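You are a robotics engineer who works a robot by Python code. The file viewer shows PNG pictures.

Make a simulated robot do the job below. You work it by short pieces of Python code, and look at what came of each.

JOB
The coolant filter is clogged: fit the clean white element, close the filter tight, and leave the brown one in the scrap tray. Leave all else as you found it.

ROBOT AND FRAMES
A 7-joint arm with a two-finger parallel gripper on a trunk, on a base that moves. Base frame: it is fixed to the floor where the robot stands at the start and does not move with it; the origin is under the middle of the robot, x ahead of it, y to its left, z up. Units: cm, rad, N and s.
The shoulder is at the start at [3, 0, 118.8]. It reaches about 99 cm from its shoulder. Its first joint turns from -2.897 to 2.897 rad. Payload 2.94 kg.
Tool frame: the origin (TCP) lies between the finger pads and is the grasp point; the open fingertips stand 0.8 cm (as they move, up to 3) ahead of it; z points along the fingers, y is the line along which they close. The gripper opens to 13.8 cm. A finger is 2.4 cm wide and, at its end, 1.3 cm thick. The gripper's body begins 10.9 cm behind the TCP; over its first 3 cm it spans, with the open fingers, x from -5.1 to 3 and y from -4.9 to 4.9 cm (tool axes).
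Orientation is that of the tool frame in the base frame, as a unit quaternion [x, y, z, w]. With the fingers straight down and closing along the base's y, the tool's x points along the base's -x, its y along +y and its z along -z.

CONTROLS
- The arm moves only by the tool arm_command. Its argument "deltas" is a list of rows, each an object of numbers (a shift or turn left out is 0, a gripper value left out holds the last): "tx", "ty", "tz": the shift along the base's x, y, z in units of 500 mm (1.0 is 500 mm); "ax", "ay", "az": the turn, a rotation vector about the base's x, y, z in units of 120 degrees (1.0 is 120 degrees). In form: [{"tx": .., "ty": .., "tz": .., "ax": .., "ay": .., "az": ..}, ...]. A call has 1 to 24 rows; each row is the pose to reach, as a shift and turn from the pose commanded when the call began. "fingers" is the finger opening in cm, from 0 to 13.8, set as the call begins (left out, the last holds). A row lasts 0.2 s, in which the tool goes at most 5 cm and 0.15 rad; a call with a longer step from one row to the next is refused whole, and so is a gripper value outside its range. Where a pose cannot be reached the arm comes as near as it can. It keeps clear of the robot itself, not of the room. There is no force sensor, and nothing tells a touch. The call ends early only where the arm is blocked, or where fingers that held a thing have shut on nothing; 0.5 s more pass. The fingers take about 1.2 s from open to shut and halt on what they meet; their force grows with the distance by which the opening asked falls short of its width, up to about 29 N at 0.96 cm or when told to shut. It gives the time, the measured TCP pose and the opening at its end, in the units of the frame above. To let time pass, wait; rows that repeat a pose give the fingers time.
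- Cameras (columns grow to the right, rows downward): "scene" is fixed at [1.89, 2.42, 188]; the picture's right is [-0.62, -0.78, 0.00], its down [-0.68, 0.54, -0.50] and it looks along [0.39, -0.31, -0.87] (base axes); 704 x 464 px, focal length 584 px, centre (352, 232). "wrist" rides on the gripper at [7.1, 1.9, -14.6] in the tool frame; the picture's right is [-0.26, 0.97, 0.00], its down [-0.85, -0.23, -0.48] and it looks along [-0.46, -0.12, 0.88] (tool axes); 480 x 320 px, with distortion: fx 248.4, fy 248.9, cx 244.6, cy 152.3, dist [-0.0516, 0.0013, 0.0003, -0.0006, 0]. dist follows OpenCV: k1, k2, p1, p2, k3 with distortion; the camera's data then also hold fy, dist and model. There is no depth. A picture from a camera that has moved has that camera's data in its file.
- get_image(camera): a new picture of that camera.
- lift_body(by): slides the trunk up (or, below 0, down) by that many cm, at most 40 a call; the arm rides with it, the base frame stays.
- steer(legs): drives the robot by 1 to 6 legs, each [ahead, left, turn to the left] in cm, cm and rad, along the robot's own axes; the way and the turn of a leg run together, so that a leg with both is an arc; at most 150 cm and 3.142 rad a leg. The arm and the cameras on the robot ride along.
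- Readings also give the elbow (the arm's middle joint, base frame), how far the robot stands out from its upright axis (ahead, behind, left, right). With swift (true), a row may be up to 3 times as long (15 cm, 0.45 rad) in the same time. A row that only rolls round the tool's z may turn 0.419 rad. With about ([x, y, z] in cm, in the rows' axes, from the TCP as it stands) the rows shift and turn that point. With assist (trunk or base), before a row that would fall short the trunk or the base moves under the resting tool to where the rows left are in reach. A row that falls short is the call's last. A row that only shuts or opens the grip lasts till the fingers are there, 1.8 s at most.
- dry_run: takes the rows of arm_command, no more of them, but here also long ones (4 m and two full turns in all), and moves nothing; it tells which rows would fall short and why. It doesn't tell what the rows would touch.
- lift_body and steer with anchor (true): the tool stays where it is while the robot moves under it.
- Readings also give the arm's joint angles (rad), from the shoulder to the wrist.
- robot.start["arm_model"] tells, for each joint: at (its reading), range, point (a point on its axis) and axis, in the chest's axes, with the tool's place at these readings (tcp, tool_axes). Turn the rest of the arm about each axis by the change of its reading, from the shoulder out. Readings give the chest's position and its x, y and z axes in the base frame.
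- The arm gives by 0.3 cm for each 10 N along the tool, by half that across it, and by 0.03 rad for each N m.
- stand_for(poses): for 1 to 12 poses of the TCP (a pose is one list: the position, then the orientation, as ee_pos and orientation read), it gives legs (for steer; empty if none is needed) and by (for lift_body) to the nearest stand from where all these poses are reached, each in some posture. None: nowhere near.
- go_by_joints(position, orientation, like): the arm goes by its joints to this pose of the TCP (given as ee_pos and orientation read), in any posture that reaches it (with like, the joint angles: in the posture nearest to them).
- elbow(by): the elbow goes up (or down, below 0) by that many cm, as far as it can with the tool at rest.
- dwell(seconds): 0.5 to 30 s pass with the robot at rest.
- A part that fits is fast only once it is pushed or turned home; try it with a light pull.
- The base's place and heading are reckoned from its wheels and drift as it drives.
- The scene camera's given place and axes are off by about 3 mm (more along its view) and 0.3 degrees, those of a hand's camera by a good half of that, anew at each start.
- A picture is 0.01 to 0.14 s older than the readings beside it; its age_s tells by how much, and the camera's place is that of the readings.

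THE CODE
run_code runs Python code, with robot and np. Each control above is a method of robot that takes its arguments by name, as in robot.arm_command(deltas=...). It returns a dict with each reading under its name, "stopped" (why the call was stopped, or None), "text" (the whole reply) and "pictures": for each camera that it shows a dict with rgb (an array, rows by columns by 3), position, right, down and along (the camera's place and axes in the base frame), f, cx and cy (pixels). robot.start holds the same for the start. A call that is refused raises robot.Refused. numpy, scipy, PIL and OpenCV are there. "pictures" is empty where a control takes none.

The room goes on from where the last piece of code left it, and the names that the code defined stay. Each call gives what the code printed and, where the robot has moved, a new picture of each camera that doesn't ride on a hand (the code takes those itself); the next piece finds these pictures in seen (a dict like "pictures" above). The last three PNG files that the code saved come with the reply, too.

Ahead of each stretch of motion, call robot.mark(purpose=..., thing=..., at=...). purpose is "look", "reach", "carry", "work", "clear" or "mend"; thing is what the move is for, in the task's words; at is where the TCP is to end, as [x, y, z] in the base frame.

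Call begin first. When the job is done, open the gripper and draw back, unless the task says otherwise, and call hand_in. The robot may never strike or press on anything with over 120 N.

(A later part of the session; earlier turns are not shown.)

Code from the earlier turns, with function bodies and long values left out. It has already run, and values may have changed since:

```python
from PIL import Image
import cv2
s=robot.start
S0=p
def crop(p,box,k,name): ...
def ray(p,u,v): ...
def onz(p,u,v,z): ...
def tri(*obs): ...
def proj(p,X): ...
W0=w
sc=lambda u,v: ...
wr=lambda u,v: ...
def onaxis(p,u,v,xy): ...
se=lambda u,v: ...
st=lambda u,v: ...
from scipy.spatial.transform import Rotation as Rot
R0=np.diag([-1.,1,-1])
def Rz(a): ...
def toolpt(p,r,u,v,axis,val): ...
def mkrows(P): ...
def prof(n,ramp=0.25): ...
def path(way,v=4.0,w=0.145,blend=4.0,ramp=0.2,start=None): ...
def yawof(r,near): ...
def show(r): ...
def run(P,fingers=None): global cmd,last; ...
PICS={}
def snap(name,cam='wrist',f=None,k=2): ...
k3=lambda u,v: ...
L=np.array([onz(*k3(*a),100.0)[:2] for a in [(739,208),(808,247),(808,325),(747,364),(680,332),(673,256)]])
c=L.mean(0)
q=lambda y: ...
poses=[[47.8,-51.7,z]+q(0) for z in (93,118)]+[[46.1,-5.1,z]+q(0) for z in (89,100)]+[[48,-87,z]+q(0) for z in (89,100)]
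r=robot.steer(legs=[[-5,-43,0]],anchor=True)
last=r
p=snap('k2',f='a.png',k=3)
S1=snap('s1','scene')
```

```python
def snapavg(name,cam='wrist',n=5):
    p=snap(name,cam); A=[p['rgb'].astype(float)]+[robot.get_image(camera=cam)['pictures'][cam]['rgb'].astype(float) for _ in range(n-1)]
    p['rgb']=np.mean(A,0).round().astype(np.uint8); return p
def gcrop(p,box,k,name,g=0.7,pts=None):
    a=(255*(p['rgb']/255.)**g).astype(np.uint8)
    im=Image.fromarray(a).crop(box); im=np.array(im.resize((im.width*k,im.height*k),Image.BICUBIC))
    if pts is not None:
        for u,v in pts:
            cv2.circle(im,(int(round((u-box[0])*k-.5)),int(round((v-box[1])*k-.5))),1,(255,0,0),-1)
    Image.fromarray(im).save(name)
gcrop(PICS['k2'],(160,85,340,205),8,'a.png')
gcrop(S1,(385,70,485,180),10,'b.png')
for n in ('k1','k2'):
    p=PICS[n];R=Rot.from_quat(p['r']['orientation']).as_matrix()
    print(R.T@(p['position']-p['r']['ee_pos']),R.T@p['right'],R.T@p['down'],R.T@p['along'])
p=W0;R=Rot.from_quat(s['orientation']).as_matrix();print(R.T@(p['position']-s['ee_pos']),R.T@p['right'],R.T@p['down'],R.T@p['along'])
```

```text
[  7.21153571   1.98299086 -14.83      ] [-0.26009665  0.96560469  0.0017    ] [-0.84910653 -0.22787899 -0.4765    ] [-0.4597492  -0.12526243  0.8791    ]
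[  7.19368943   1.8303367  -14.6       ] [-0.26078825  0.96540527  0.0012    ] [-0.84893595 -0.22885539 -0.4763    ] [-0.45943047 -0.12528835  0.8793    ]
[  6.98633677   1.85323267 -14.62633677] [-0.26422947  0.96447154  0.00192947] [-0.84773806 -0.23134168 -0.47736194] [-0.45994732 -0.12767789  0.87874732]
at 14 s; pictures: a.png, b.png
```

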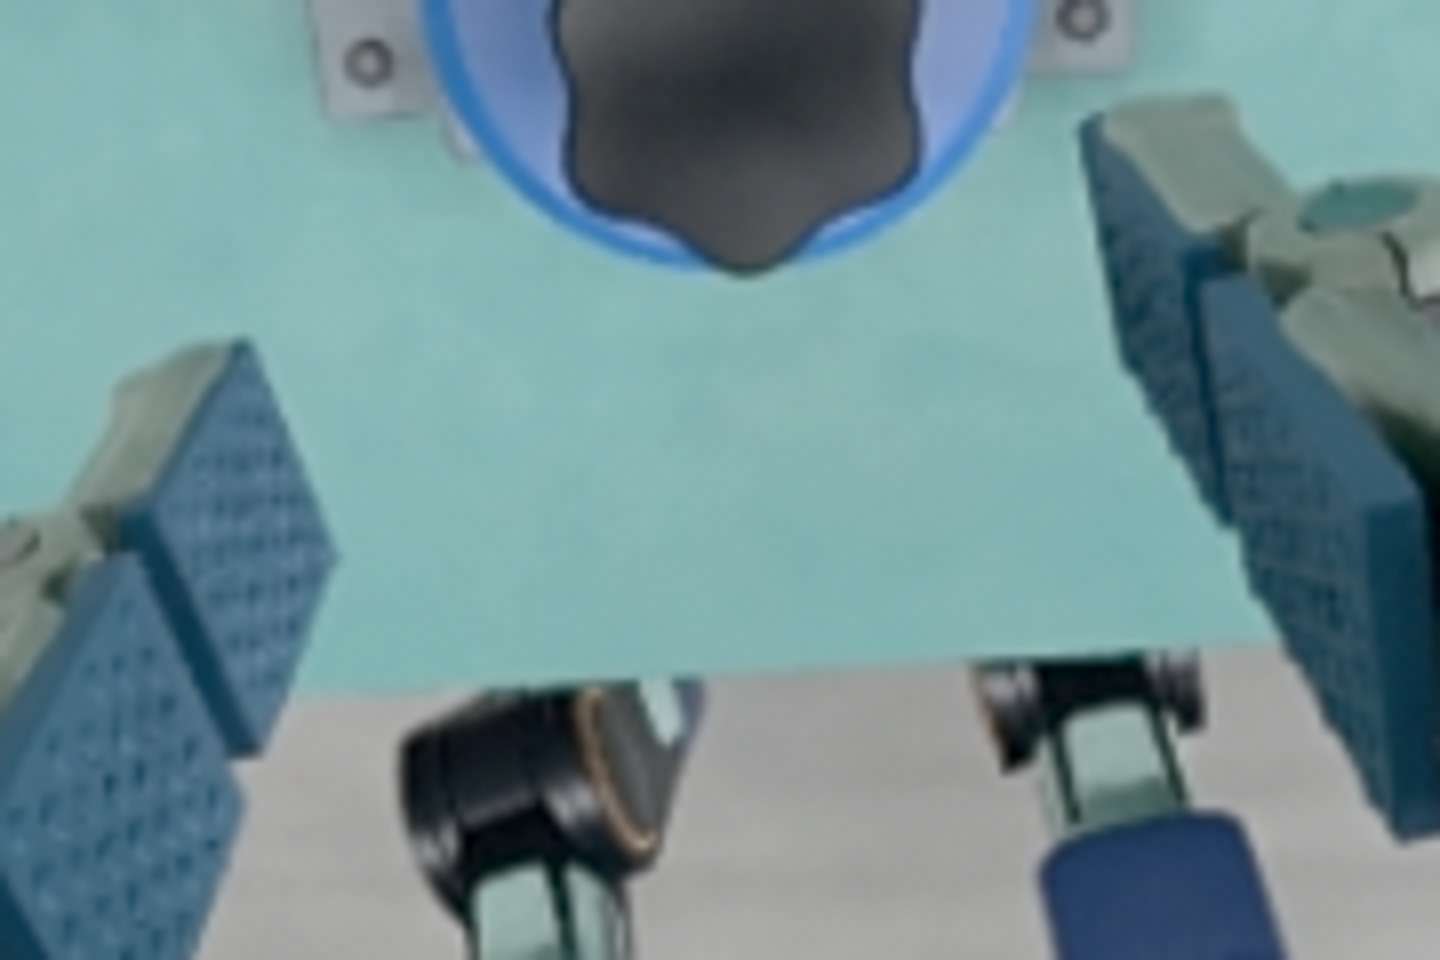

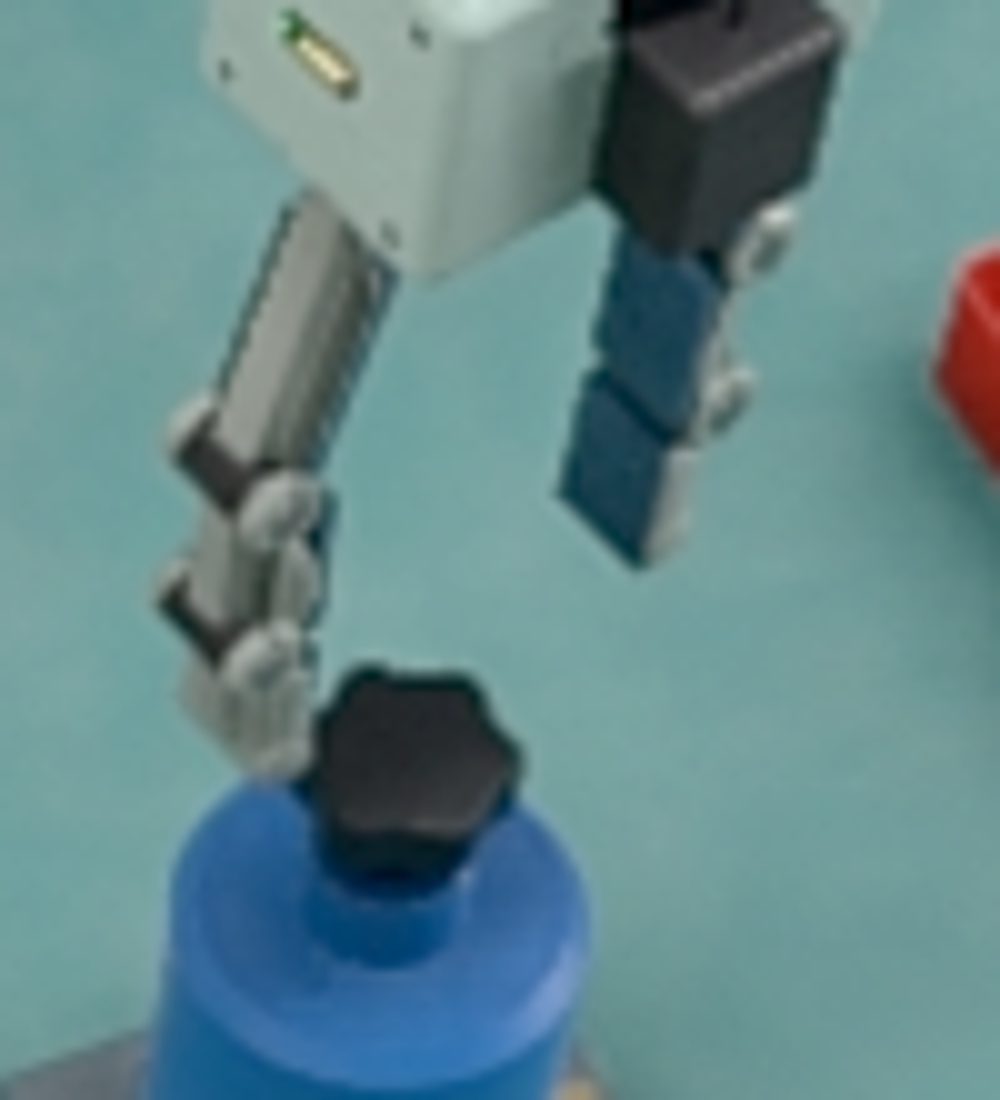

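```python
from scipy.optimize import least_squares
def camR(p): return np.stack([p['right'],p['down'],p['along']],1)
Rm=Rot.from_matrix([ (Rz(0)@R0).T@camR(W0),(Rz(-3.2)@R0).T@camR(PICS['k1']),(Rz(-3.2)@R0).T@camR(PICS['k2'])]).mean().as_matrix()
tm=np.array([7.1,1.9,-14.62])
def tcp_of(p):
    R=camR(p)@Rm.T; return np.array(p['position'])-R@tm,R
for p in (W0,PICS['k1'],PICS['k2']): print(tcp_of(p)[0].round(2))
def adj(p,d,drift=None):
    R=camR(p); pos=np.array(p['position'])+R@d[:3]; R=R@Rot.from_rotvec(d[3:6]).as_matrix()
    if drift is not None:
        c0=np.array([49,-52,0]); pos=Rz(drift[2])@(pos-c0)+c0+[drift[0],drift[1],0]; R=Rz(drift[2])@R
    q=dict(p); q.update(position=pos,right=R[:,0],down=R[:,1],along=R[:,2]); return q
PICS['W0']=W0;PICS['S0']=S0
z7=lambda u,v:(170+u/7,10+v/7); z8=lambda u,v:(160+u/8,85+v/8)
# bolts: (sx,sy) sx=+1 back, sy=+1 card side
OBS=[('S0',(-1,-1),sc(759,655)[1:]),('S0',(-1,1),sc(274,833)[1:]),('S0',(1,1),sc(143,593)[1:]),('S0','knob',(385+41.2,70+74.9)),
('W0',(-1,-1),wr(160,198)[1:]),('W0',(-1,1),wr(747,194)[1:]),('W0',(1,1),wr(725,433)[1:]),('W0',(1,-1),wr(175,434)[1:]),
('k1',(1,1),z7(181,199)),('k1',(1,-1),z7(866,151)),('k1',(-1,1),z7(236,586)),('k1',(-1,-1),z7(858,544)),('k1','knob',z7(544,610)),
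('k2',(1,1),z7(200,191)),('k2',(1,-1),z7(887,143)),('k2',(-1,1),z7(252,579)),('k2',(-1,-1),z7(877,538)),('k2','knob',z7(577,598))]
FO=[(1,-1,0,z8(246,337)),(-1,-1,0,z8(340,555)),(1,-1,1,z8(152,510)),(-1,-1,1,z8(262,752)),(1,1,0,z8(1078,127)),(-1,1,0,z8(1120,362)),(1,1,1,z8(1184,262)),(-1,1,1,z8(1222,522))]
def cam(n,x):
    p=PICS[n] if isinstance(n,str) else n
    if 'dist' not in p: return adj(p,x[6:12],x[12:15])
    return adj(p,x[:6],x[12:15] if isinstance(n,str) and n in('W0','k1') else None)
def res(x):
    cx,cy,th,a,b,zb,zk,ft,fl,fw,fg=x[15:26]; r=[x[:3]/.2,x[3:6]/.003,x[6:9]/[.3,.3,.6],x[9:12]/.005,x[12:15]/[3,3,.01],[(fw-1.2)/.05,(fg-3.75)/.05]]
    for n,k,uv in OBS:
        X=[cx,cy,zk] if k=='knob' else np.array([cx,cy,zb])+Rz(th)@[k[0]*a,k[1]*b,0]
        r.append((proj(cam(n,x),X)[0]-uv)/.4)
    t,R=tcp_of(PICS['k2'])
    for sx,sy,l,uv in FO: r.append((proj(cam('k2',x),t+R@[sx*fw,sy*fg,ft-l*fl])[0]-uv)/.5)
    for sx,uv in [(1,(385+55.7,70+49.3)),(-1,(385+63.7,70+57))]: r.append((proj(cam('S0',x),t+R@[sx*fw,fg,ft])[0]-uv)/.6)
    return np.concatenate(r)
x0=np.r_[np.zeros(15),49.5,-51,-.27,4.1,7.3,81,99,2.3,3.5,1.2,3.75]
def solve():
    global X
    o=least_squares(res,x0);X=o.x;sd=np.sqrt(np.diag(np.linalg.inv(o.jac.T@o.jac)))
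    np.set_printoptions(suppress=True,linewidth=170)
    print('cost',o.cost);print(X[:15].round(3));print(sd[:15].round(3));print(X[15:].round(3));print(sd[15:].round(3));print(o.fun.round(1))
solve()
```

```text
[  8.38 -43.89 112.76]
[ 47.96 -51.83 107.05]
[ 48.51 -50.31 106.99]
cost 28.905519371926715
[-0.057  0.249  0.197  0.001 -0.     0.002 -0.191 -0.178 -0.157  0.002 -0.001 -0.006  0.579  1.053  0.005]
[0.021 0.104 0.176 0.002 0.001 0.002 0.253 0.264 0.464 0.002 0.002 0.003 0.032 0.033 0.004]
[ 49.28  -51.175  -0.257   4.195   7.292  81.285  99.794   2.069   3.384   1.133   3.845]
[0.046 0.034 0.004 0.025 0.034 0.275 0.222 0.232 0.056 0.015 0.032]
[-0.3  1.2  1.   0.2 -0.1  0.6 -0.6 -0.6 -0.3  0.4 -0.1 -1.2  0.2  0.4  0.5 -1.3  1.9  0.1  0.2  0.3  0.5  0.7  0.  -0.8 -0.2 -0.1  0.2 -0.   0.4 -0.6 -0.5 -0.5  0.1
  0.1  0.3  0.  -0.1  0.  -0.2  0.4  0.3 -0.7  0.   0.  -0.2  0.1 -0.1  0.2 -0.2  0.3  0.2 -0.4 -0.1 -0.1  0.6 -2.2 -0.9  1.9  0.9  1.2  0.4  2.  -1.7  2.1 -1.6 -2.8
 -0.6 -1.1  2.5  0.  -0.5 -0.4 -0.3]
at 14 s; pictures: none, as the robot has not moved
```

```python
def res(x):
    cx,cy,th,a,b,zb,zk,ft,fl,fw,fg,fw2,fg2=x[15:28]; r=[x[:3]/.2,x[3:6]/.0035,x[6:9]/[.3,.3,.6],x[9:12]/.005,x[12:15]/[3,3,.01],[(fw-1.2)/.1,(fg-3.75)/.1,(fw2-1.2)/.1,(fg2-3.75)/.2]]
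    for n,k,uv in OBS:
        X=[cx,cy,zk] if k=='knob' else np.array([cx,cy,zb])+Rz(th)@[k[0]*a,k[1]*b,0]
        r.append((proj(cam(n,x),X)[0]-uv)/.4)
    t,R=tcp_of(PICS['k2'])
    for sx,sy,l,uv in FO: r.append((proj(cam('k2',x),t+R@[sx*(fw2 if l else fw),sy*(fg2 if l else fg),ft-l*fl])[0]-uv)/.6)
    for sx,uv in [(1,(385+55.7,70+49.3)),(-1,(385+63.7,70+57))]: r.append((proj(cam('S0',x),t+R@[sx*fw,fg,ft])[0]-uv)/.6)
    return np.concatenate(r)
x0=np.r_[x0[:26],1.2,3.75];solve()
```

```text
cost 8.1522267142051
[-0.055  0.161  0.113 -0.001 -0.001  0.002 -0.202 -0.119  0.041  0.003 -0.001 -0.006  0.576  1.055  0.005]
[0.024 0.109 0.178 0.002 0.001 0.002 0.253 0.265 0.471 0.002 0.002 0.003 0.032 0.033 0.004]
[ 49.329 -51.191  -0.257   4.202   7.303  81.258  99.705   2.165   3.283   1.165   3.814   1.131   3.964]
[0.052 0.036 0.004 0.026 0.036 0.285 0.227 0.244 0.07  0.024 0.041 0.023 0.044]
[-0.3  0.8  0.6 -0.2 -0.2  0.6 -0.7 -0.4  0.1  0.6 -0.1 -1.1  0.2  0.4  0.5 -0.3  0.6 -0.7  1.1  0.4 -0.   0.2  0.5  0.5 -0.2 -0.9 -0.3  0.   0.2 -0.1  0.3 -0.6 -0.6
 -0.3 -0.   0.1  0.3  0.  -0.1  0.1 -0.2  0.4  0.2 -0.6 -0.   0.  -0.1  0.1  0.   0.2 -0.2  0.3  0.3 -0.5 -0.   1.1  0.5 -0.3  0.1  0.5  1.  -0.4 -0.4 -0.  -0.7  0.4
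  0.2 -0.7 -1.   0.4  0.6 -0.2 -0.3 -0.3  0.3]
at 14 s; pictures: none, as the robot has not moved
```

```python
cmd=np.array([48.48,-50.33,107.0,-3.2])
AX=np.array([49.33,-51.19])
print(robot.dry_run(deltas=mkrows([[*AX,100.6,y] for y in (-3.2,-3.3,-3.41,-1,1,2.5,2.7,2.88)]))['text'])
print(yawof(last,-3.2), np.arctan2(*(tcp_of(PICS['k2'])[1]@R0.T)[[1,0],0])-2*np.pi)
c=cam('k2',X)
L=np.array([onz(c,*z7(*a),99.6)[:2] for a in [(569,412),(727,505),(728,680),(584,769),(432,694),(419,520)]]);m=L.mean(0);print(m,np.linalg.norm(L-m,axis=1),np.degrees(np.arctan2(*(L-m).T[::-1]))%60)
def circ(xy,z,r,n=40): 
    a=np.linspace(0,2*np.pi,n,endpoint=False); return np.stack([xy[0]+r*np.cos(a),xy[1]+r*np.sin(a),np.full(n,z)],1)
cs=cam('S0',X)
pts=np.vstack([proj(cs,circ(AX,z,r)) for z,r in [(99.7,2.3),(96.7,1.5),(94.7,1.5),(94.2,4.15),(84.8,4.15)]])
gcrop(S0,(385,125,465,215),12,'a.png',pts=pts,g=0.5)
```

```text
every row is in reach
-3.1975780258034208 -3.196343141890448
[ 49.2653109  -51.18450879] [2.35140712 2.23400228 2.26376813 2.30212897 2.26253423 2.24547482] [44.57982198 44.74299537 43.81052965 44.85107434 45.07174328 44.2373285 ]
at 14 s; pictures: scene, a.png
```

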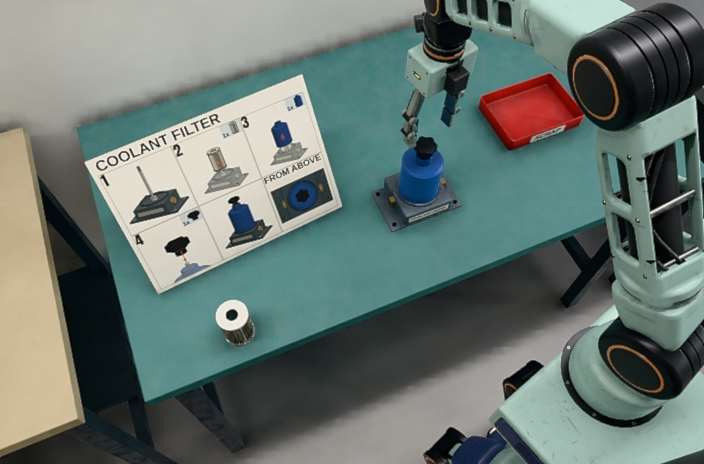

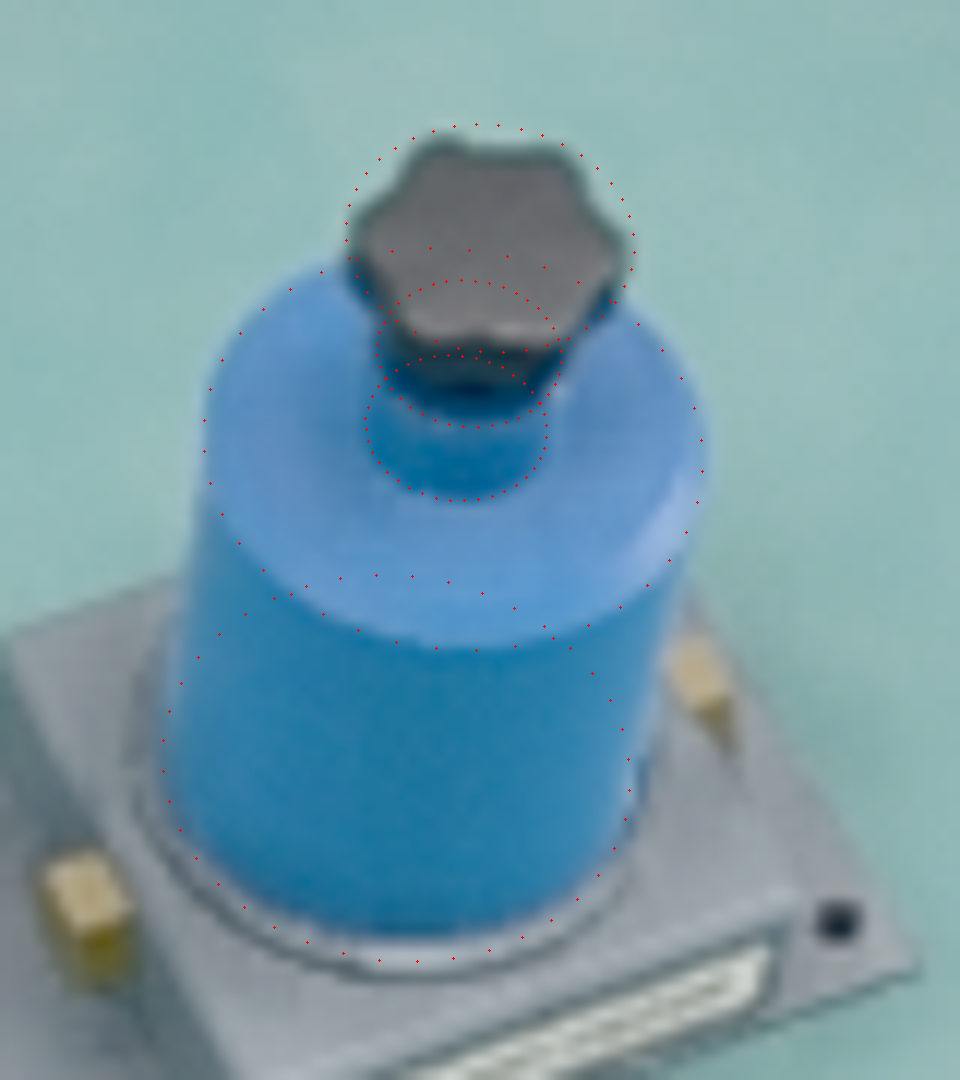

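```python
AX=np.array([49.3,-51.19])
robot.mark(purpose='reach',thing='knob of the coolant filter',at=[*AX,100.7])
run(path([[*AX,100.7,-3.412]],v=2))
p=snapavg('k3'); c=cam('k3',X); print(tcp_of(p)[0])
gcrop(p,(160,60,340,220),7,'a.png',pts=proj(c,circ(AX,99.6,2.28)))
gcrop(snap('s','scene'),(385,90,485,200),9,'b.png')
```

```text
t 15.5 cmd [ 49.3   -51.19  100.7    -3.412] err [-0.12 -0.06 -0.11] yawerr 0.002 tilt [-0.002  0.   ] gap 7.49 j [-0.176, 0.623, -0.501, 1.682, 0.358, 0.93, 2.948] stop None
[ 49.23210978 -51.15210946 100.56144863]
at 16 s; pictures: scene, a.png, b.png
```

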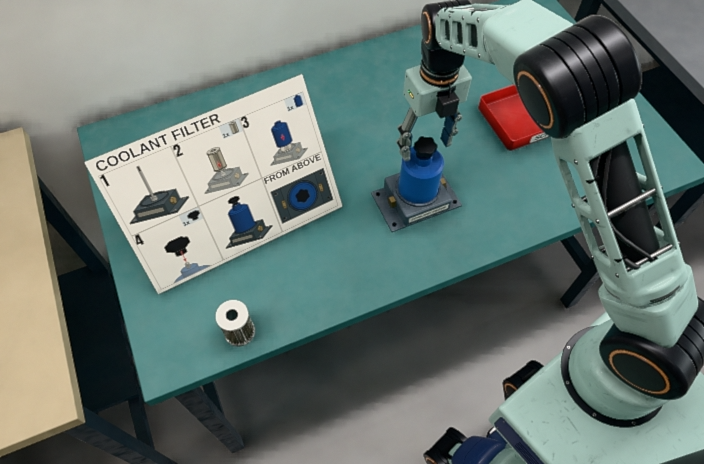

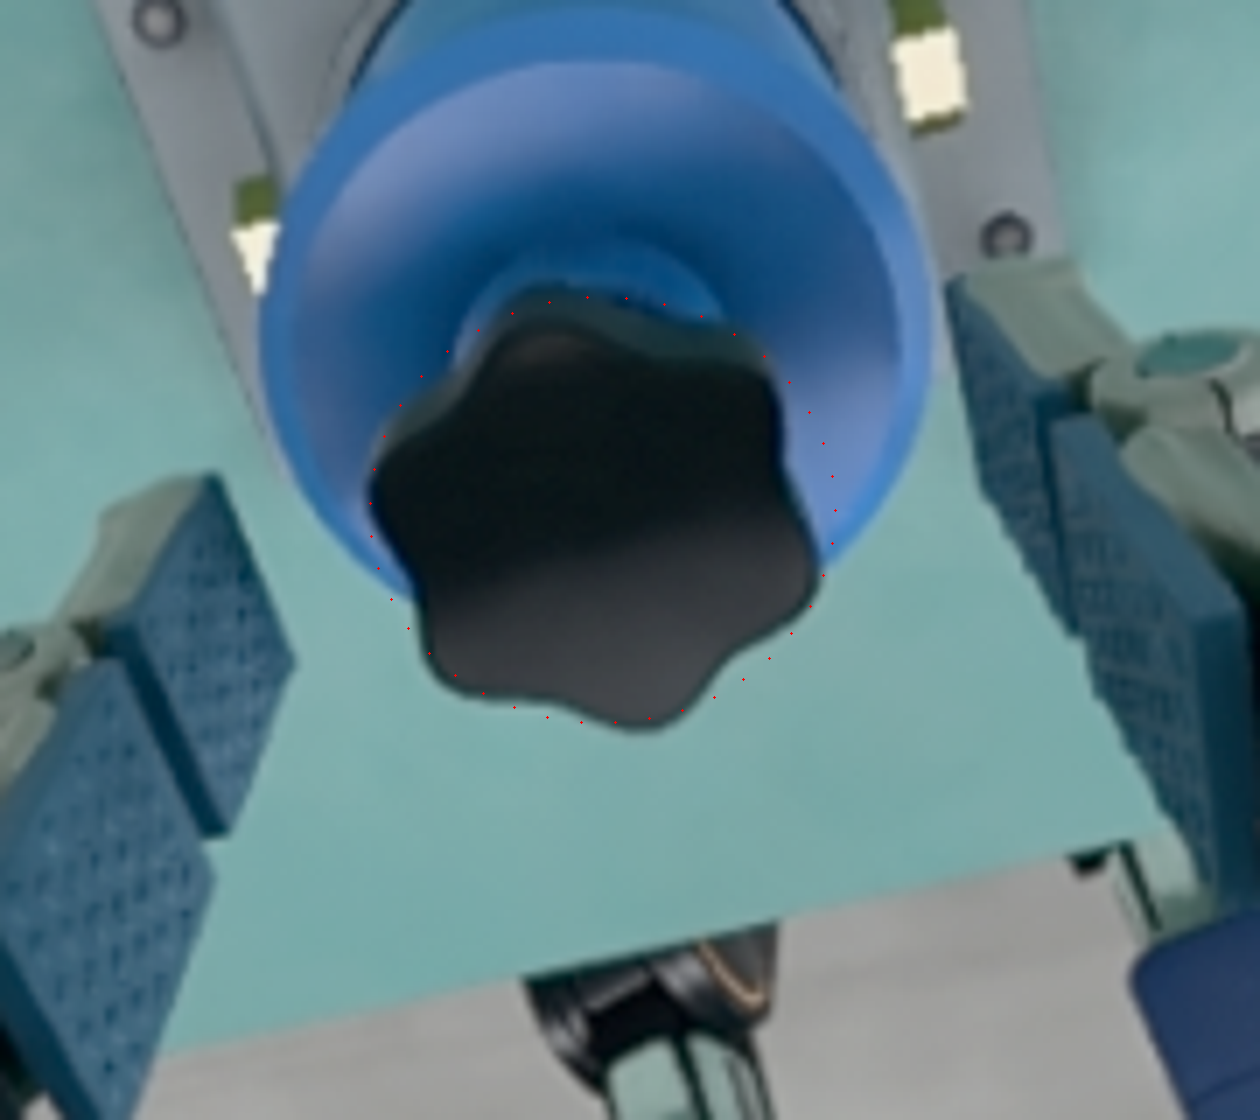

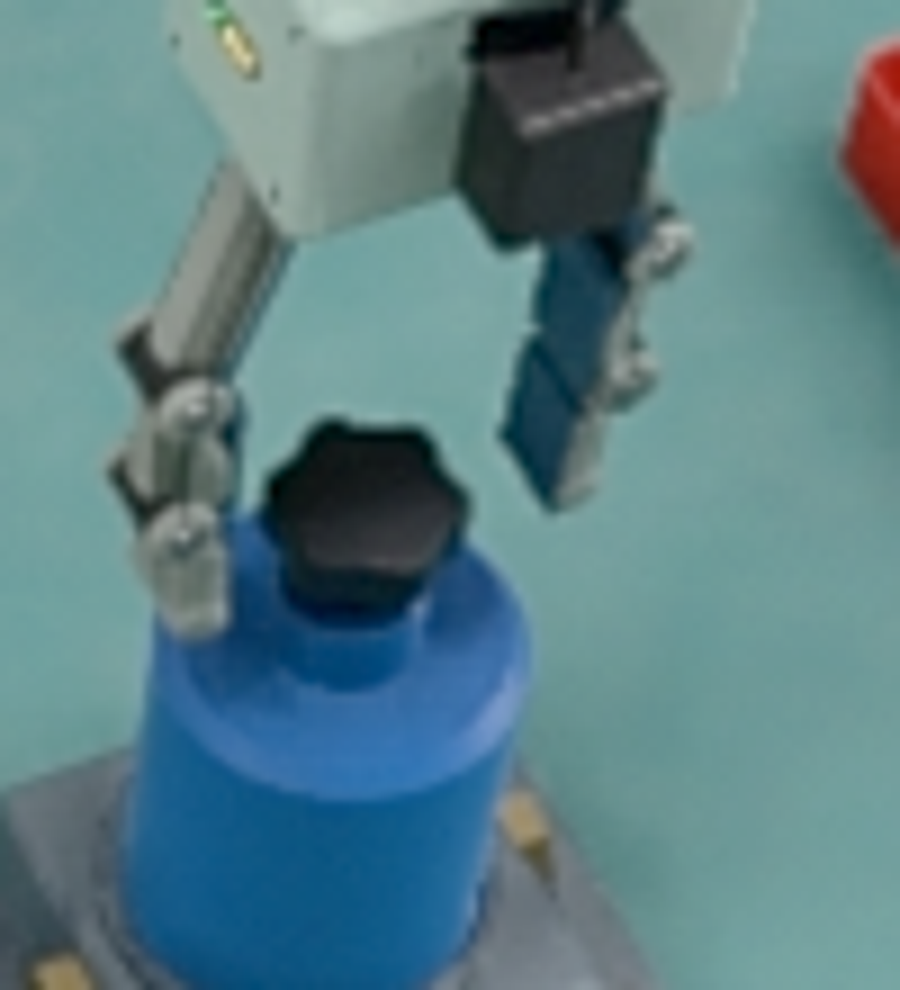

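```python
robot.mark(purpose='work',thing='knob of the coolant filter (unscrew)',at=[*AX,101.0])
run([cmd],fingers=0)
p=snapavg('k4'); print(tcp_of(p)[0]); gcrop(p,(150,20,350,220),5,'a.png')
P=path([[*AX,100.85,-3.412+np.pi]],w=0.36,ramp=0.3)
try: run(P)
except robot.Refused as e:
    print(e); run(path([[*AX,100.7,-3.412+np.pi]],w=0.36,ramp=0.3))
p=snapavg('k5'); print(tcp_of(p)[0]); gcrop(p,(150,20,350,220),5,'b.png')
gcrop(snap('s','scene'),(385,90,485,200),9,'c.png')
```

```text
t 16.7 cmd [ 49.3   -51.19  100.7    -3.412] err [-0.03  0.08 -0.08] yawerr 0.002 tilt [-0.002  0.002] gap 4.56 j [-0.176, 0.623, -0.501, 1.681, 0.36, 0.932, 2.95] stop None
[ 49.294234   -51.25072434 100.72223564]
t 19.5 cmd [ 49.3  -51.19 100.85  -0.27] err [-0.18 -0.08 -0.12] yawerr 0.01 tilt [ 0.002 -0.002] gap 4.56 j [0.349, 0.574, 0.216, 1.688, -0.152, 0.895, 0.194] stop None
[ 49.11651873 -51.1997653  100.63992047]
at 19 s; pictures: scene, a.png, b.png, c.png
```

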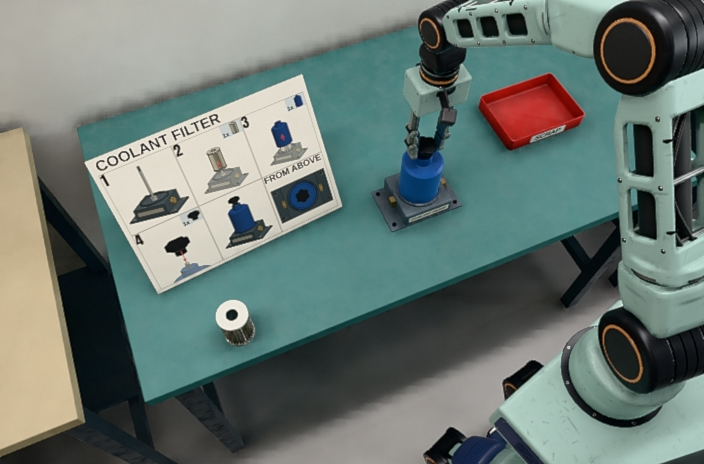

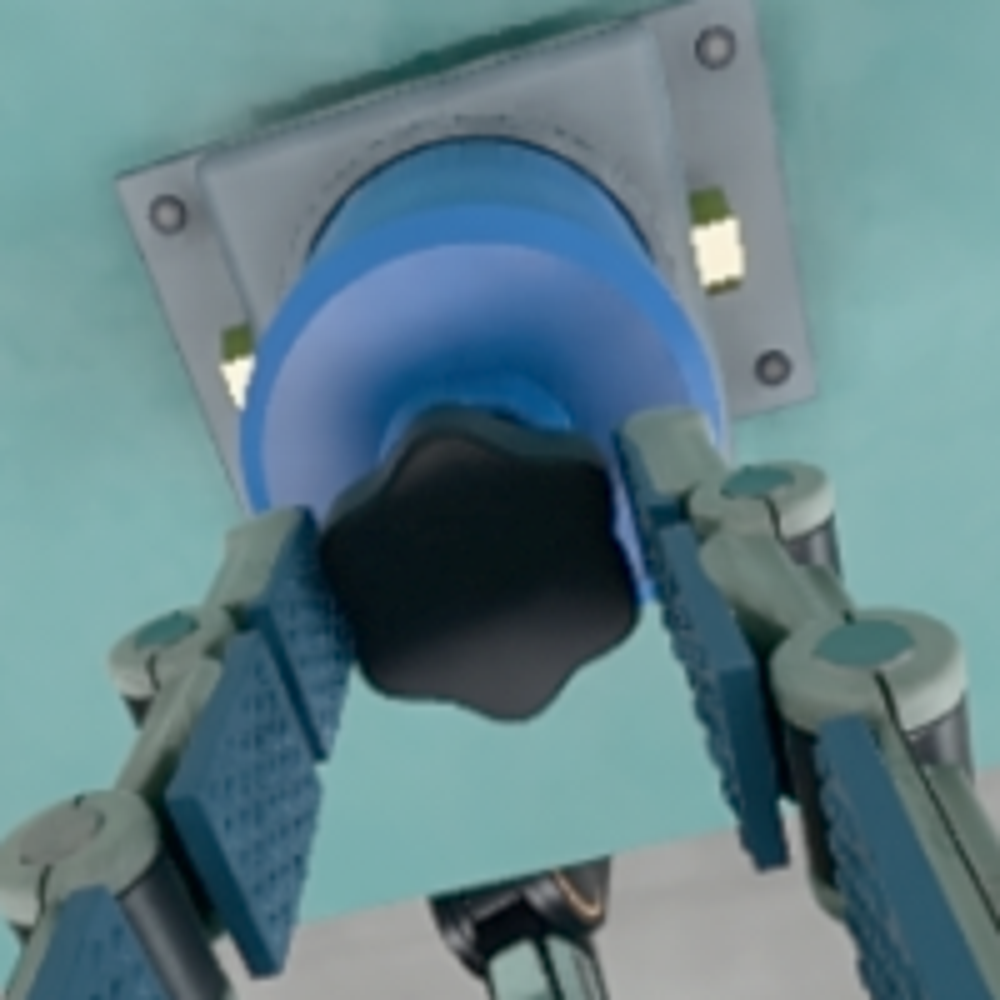

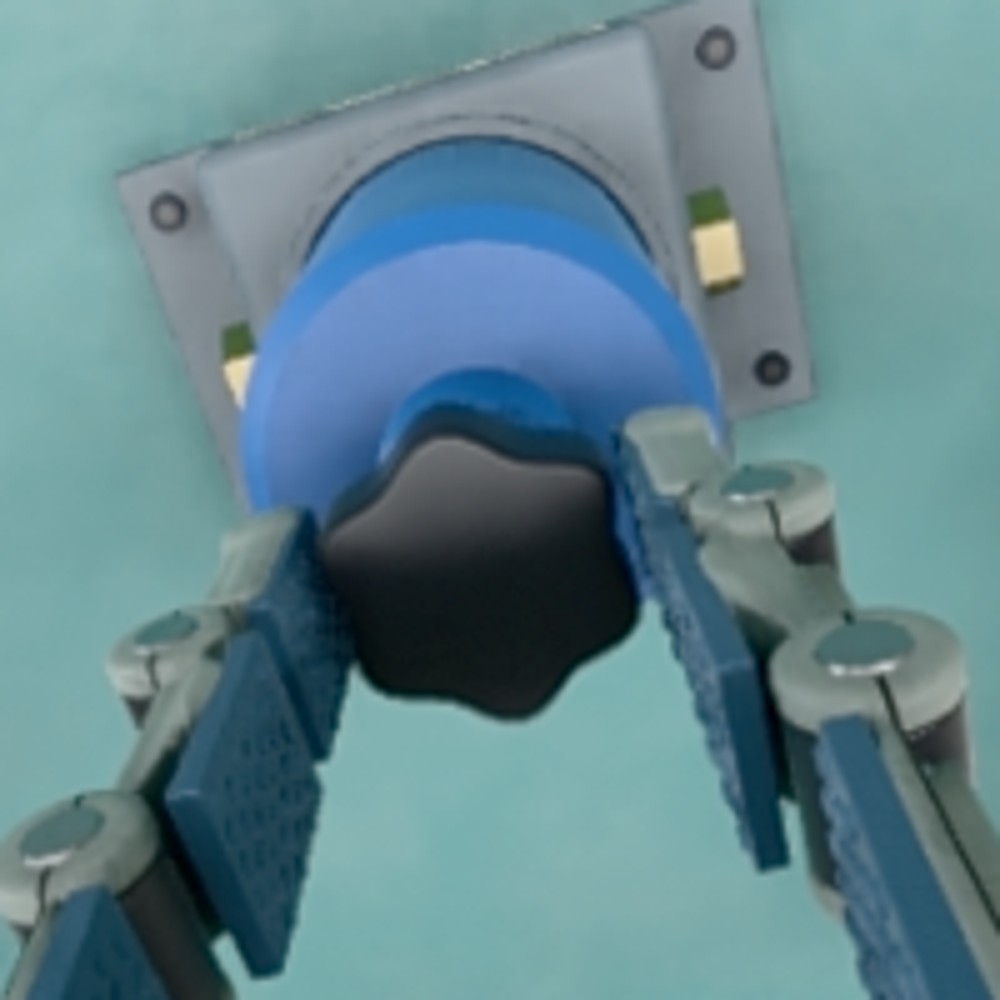

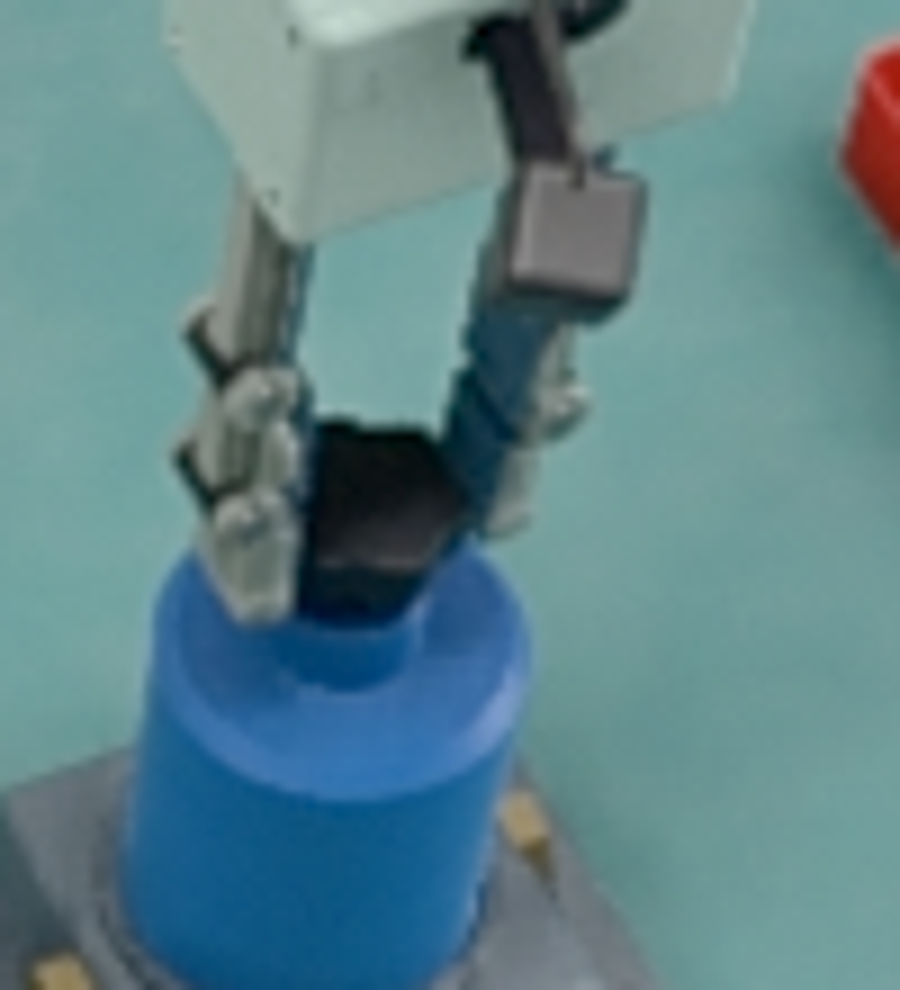

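```python
run(path([[*AX,101.1,2.6]],w=0.38,ramp=0.25))
p=snapavg('k6'); print(tcp_of(p)[0]); gcrop(p,(150,20,350,220),5,'b.png')
gcrop(snap('s','scene'),(385,90,485,200),9,'c.png')
```

```text
t 21.8 cmd [ 49.3  -51.19 101.1    2.6 ] err [-0.01 -0.12 -0.38] yawerr 0.003 tilt [0.004 0.001] gap 4.56 j [0.787, 0.733, 0.848, 1.686, -0.63, 1.016, -2.321] stop None
[ 49.19538308 -51.11676906 100.66224017]
at 22 s; pictures: scene, b.png, c.png
```

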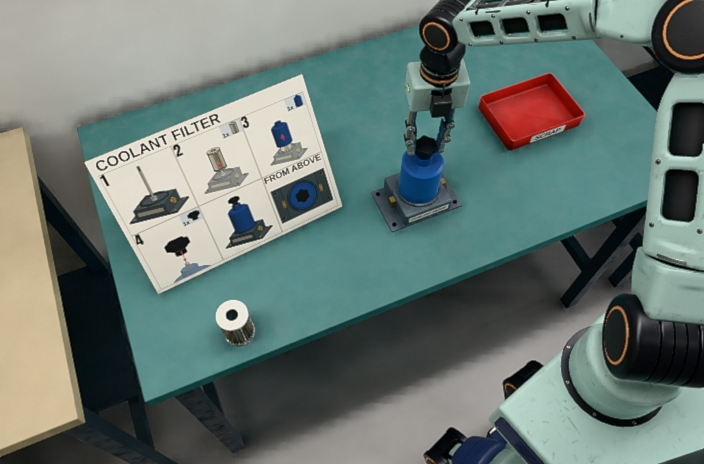

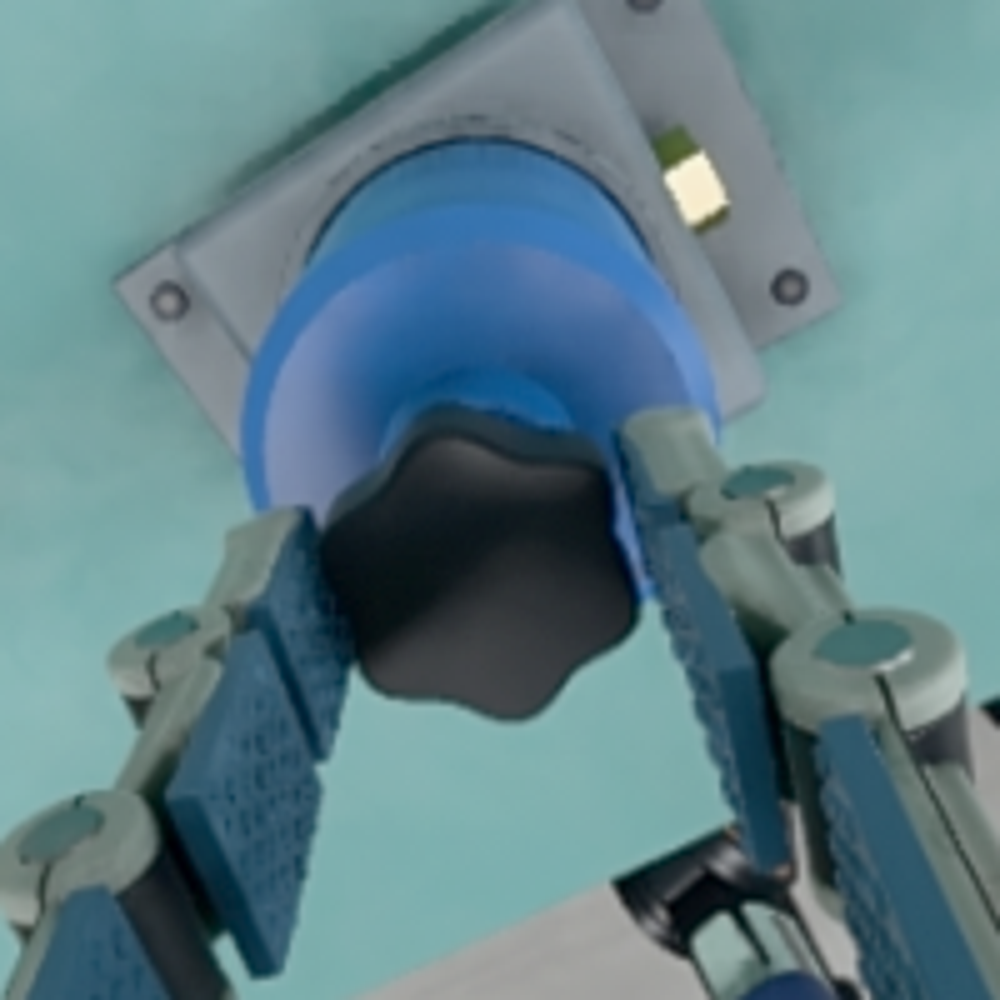

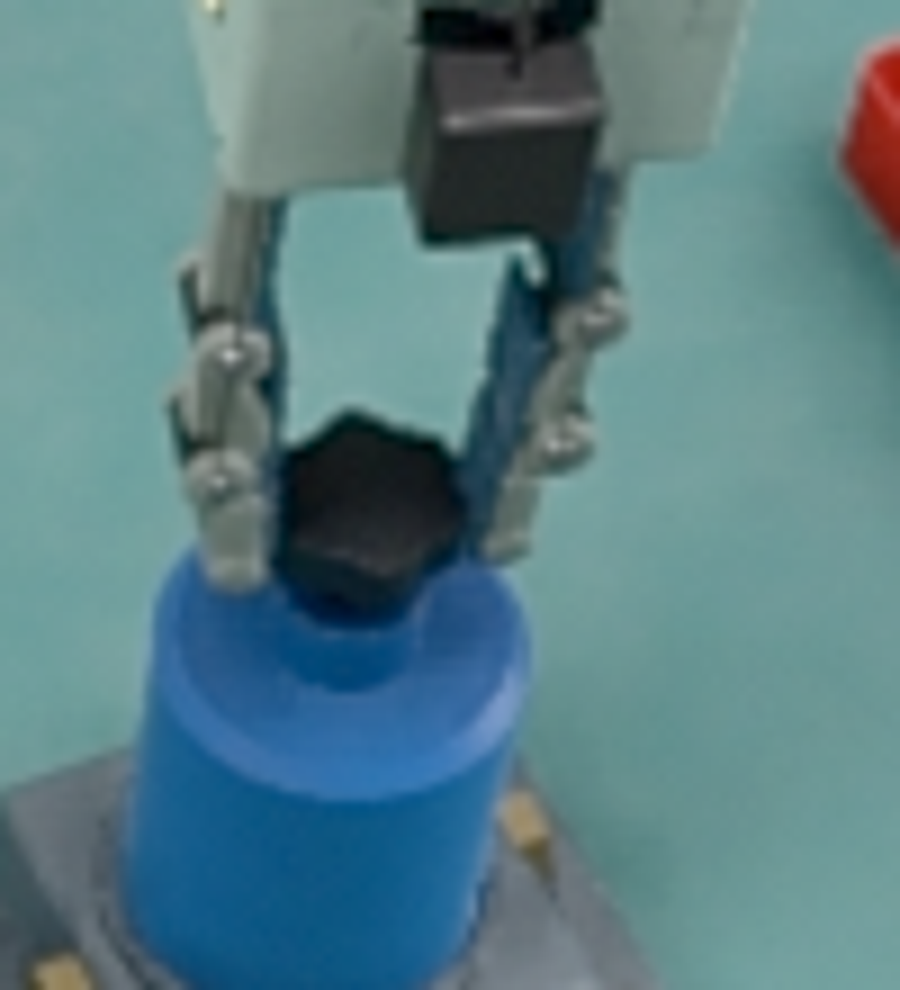

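```python
AX=np.array([49.25,-51.19])
run(path([[*AX,101.1,3.3]],w=0.38,ramp=0.25))
p=snapavg('k7'); print(tcp_of(p)[0]); gcrop(p,(150,0,350,220),5,'b.png')
```

```text
t 22.6 cmd [ 49.25 -51.19 101.1    3.3 ] err [ 0.05 -0.08 -0.36] yawerr 0.006 tilt [-0.     0.002] gap 4.56 j [0.871, 0.81, 1.002, 1.684, -0.759, 1.086, -2.932] stop None
[ 49.34208849 -51.17180829 100.72602587]
at 23 s; pictures: scene, b.png
```

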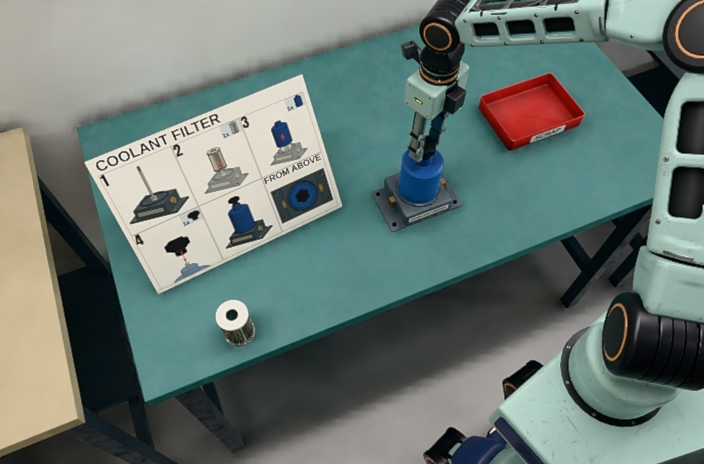

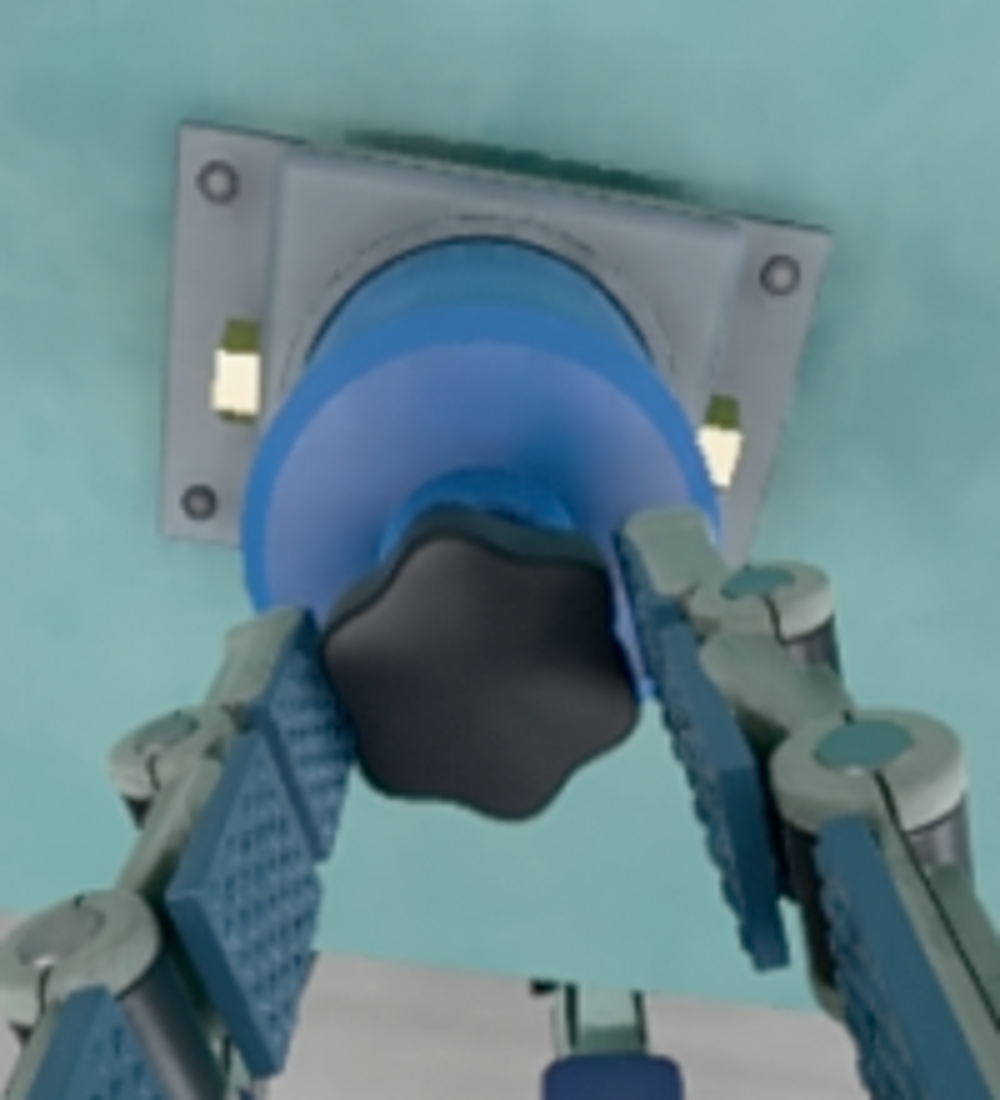

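```python
run([cmd],fingers=6.2)
run(path([[*AX,100.8,3.3-2*np.pi]],w=0.41,ramp=0.15))
p=snapavg('k8'); print(tcp_of(p)[0]); gcrop(p,(150,0,350,220),5,'a.png')
run([cmd],fingers=0)
run(path([[*AX,101.2,cmd[3]+np.pi]],w=0.38,ramp=0.25))
p=snapavg('k9'); print(tcp_of(p)[0]); gcrop(p,(150,0,350,220),5,'b.png')
```

```text
t 23.3 cmd [ 49.25 -51.19 101.1    3.3 ] err [-0.03 -0.03  0.06] yawerr 0.006 tilt [0.002 0.002] gap 6.22 j [0.873, 0.806, 1.004, 1.682, -0.756, 1.089, -2.936] stop None
t 27.2 cmd [ 49.25  -51.19  100.8    -2.983] err [ 0.03 -0.05 -0.08] yawerr -0.0 tilt [0.006 0.   ] gap 6.22 j [-0.113, 0.597, -0.408, 1.689, 0.29, 0.911, 2.576] stop None
[ 49.18800275 -51.19155398 100.7312394 ]
t 28.3 cmd [ 49.25  -51.19  100.8    -2.983] err [ 0.02 -0.06 -0.09] yawerr -0.0 tilt [0.006 0.   ] gap 4.56 j [-0.113, 0.597, -0.41, 1.689, 0.29, 0.911, 2.578] stop None
t 30.9 cmd [ 49.25  -51.19  101.2     0.158] err [-0.07 -0.03 -0.3 ] yawerr 0.002 tilt [-0.002  0.002] gap 4.56 j [0.414, 0.579, 0.3, 1.686, -0.208, 0.906, -0.185] stop None
[ 49.22160948 -51.20623583 100.86471679]
at 31 s; pictures: scene, a.png, b.png
```

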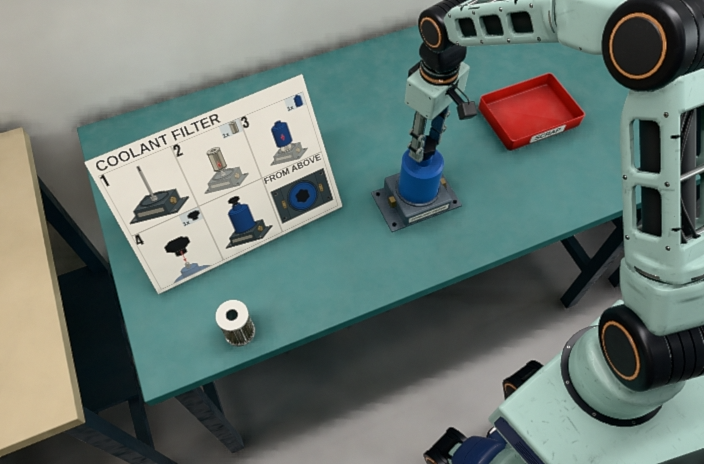

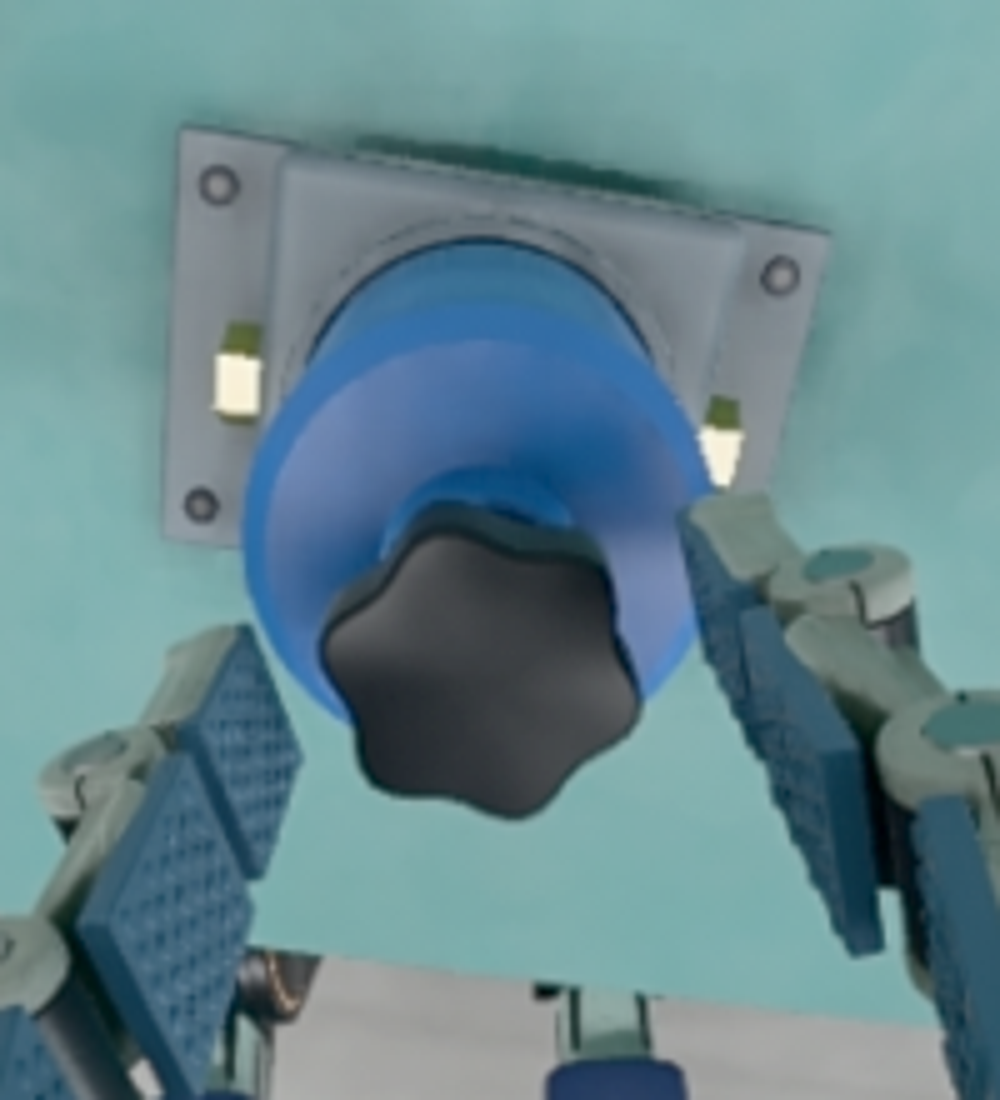

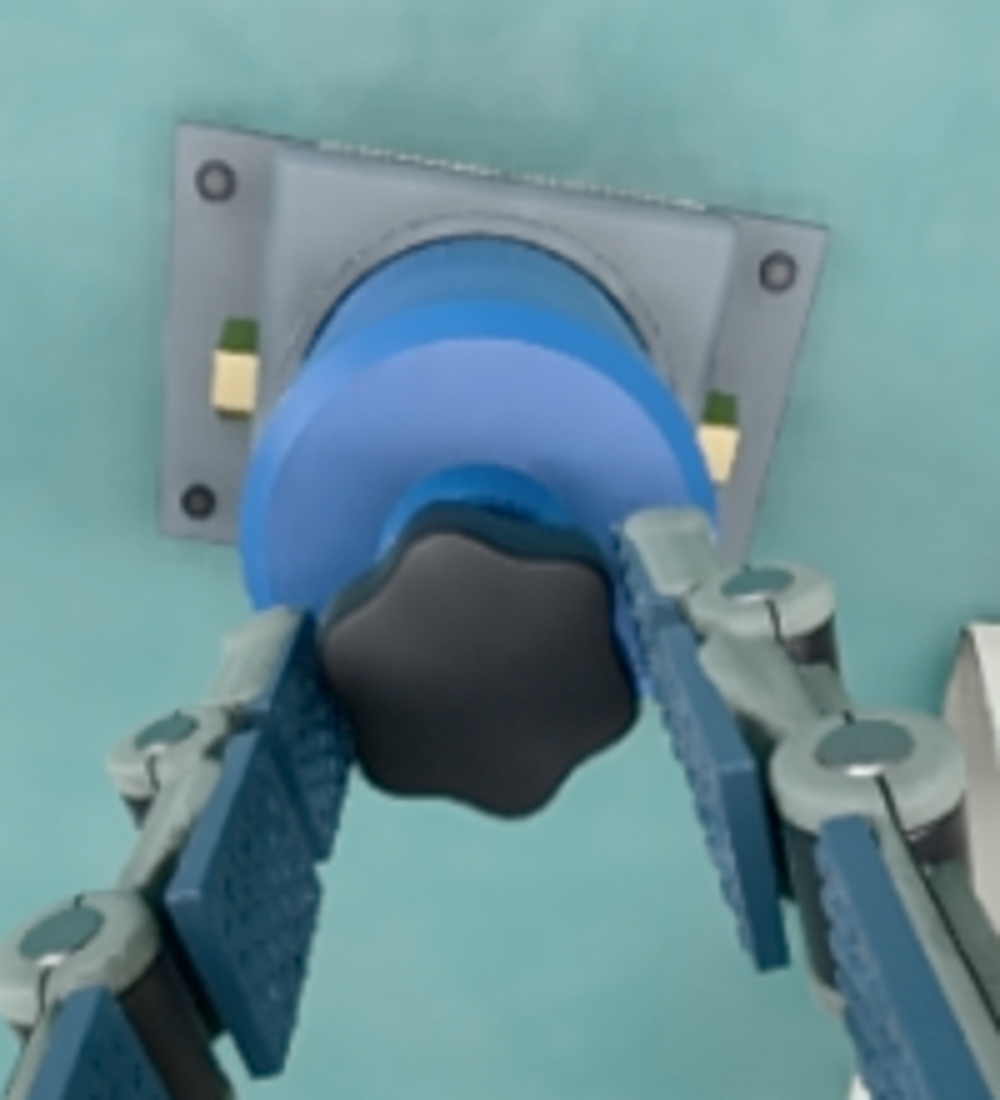

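```python
run(path([[*AX,101.3,3.2]],w=0.38,ramp=0.25))
p=snapavg('k10'); print(tcp_of(p)[0]); gcrop(p,(150,0,350,220),5,'b.png')
gcrop(snap('s','scene'),(385,90,485,200),9,'c.png')
```

```text
t 33.2 cmd [ 49.25 -51.19 101.3    3.2 ] err [-0.2   0.02 -0.34] yawerr 0.002 tilt [ 0.002 -0.002] gap 4.56 j [0.853, 0.785, 0.963, 1.689, -0.728, 1.063, -2.848] stop None
[ 49.24982168 -51.2606761  100.8438706 ]
at 33 s; pictures: scene, b.png, c.png
```

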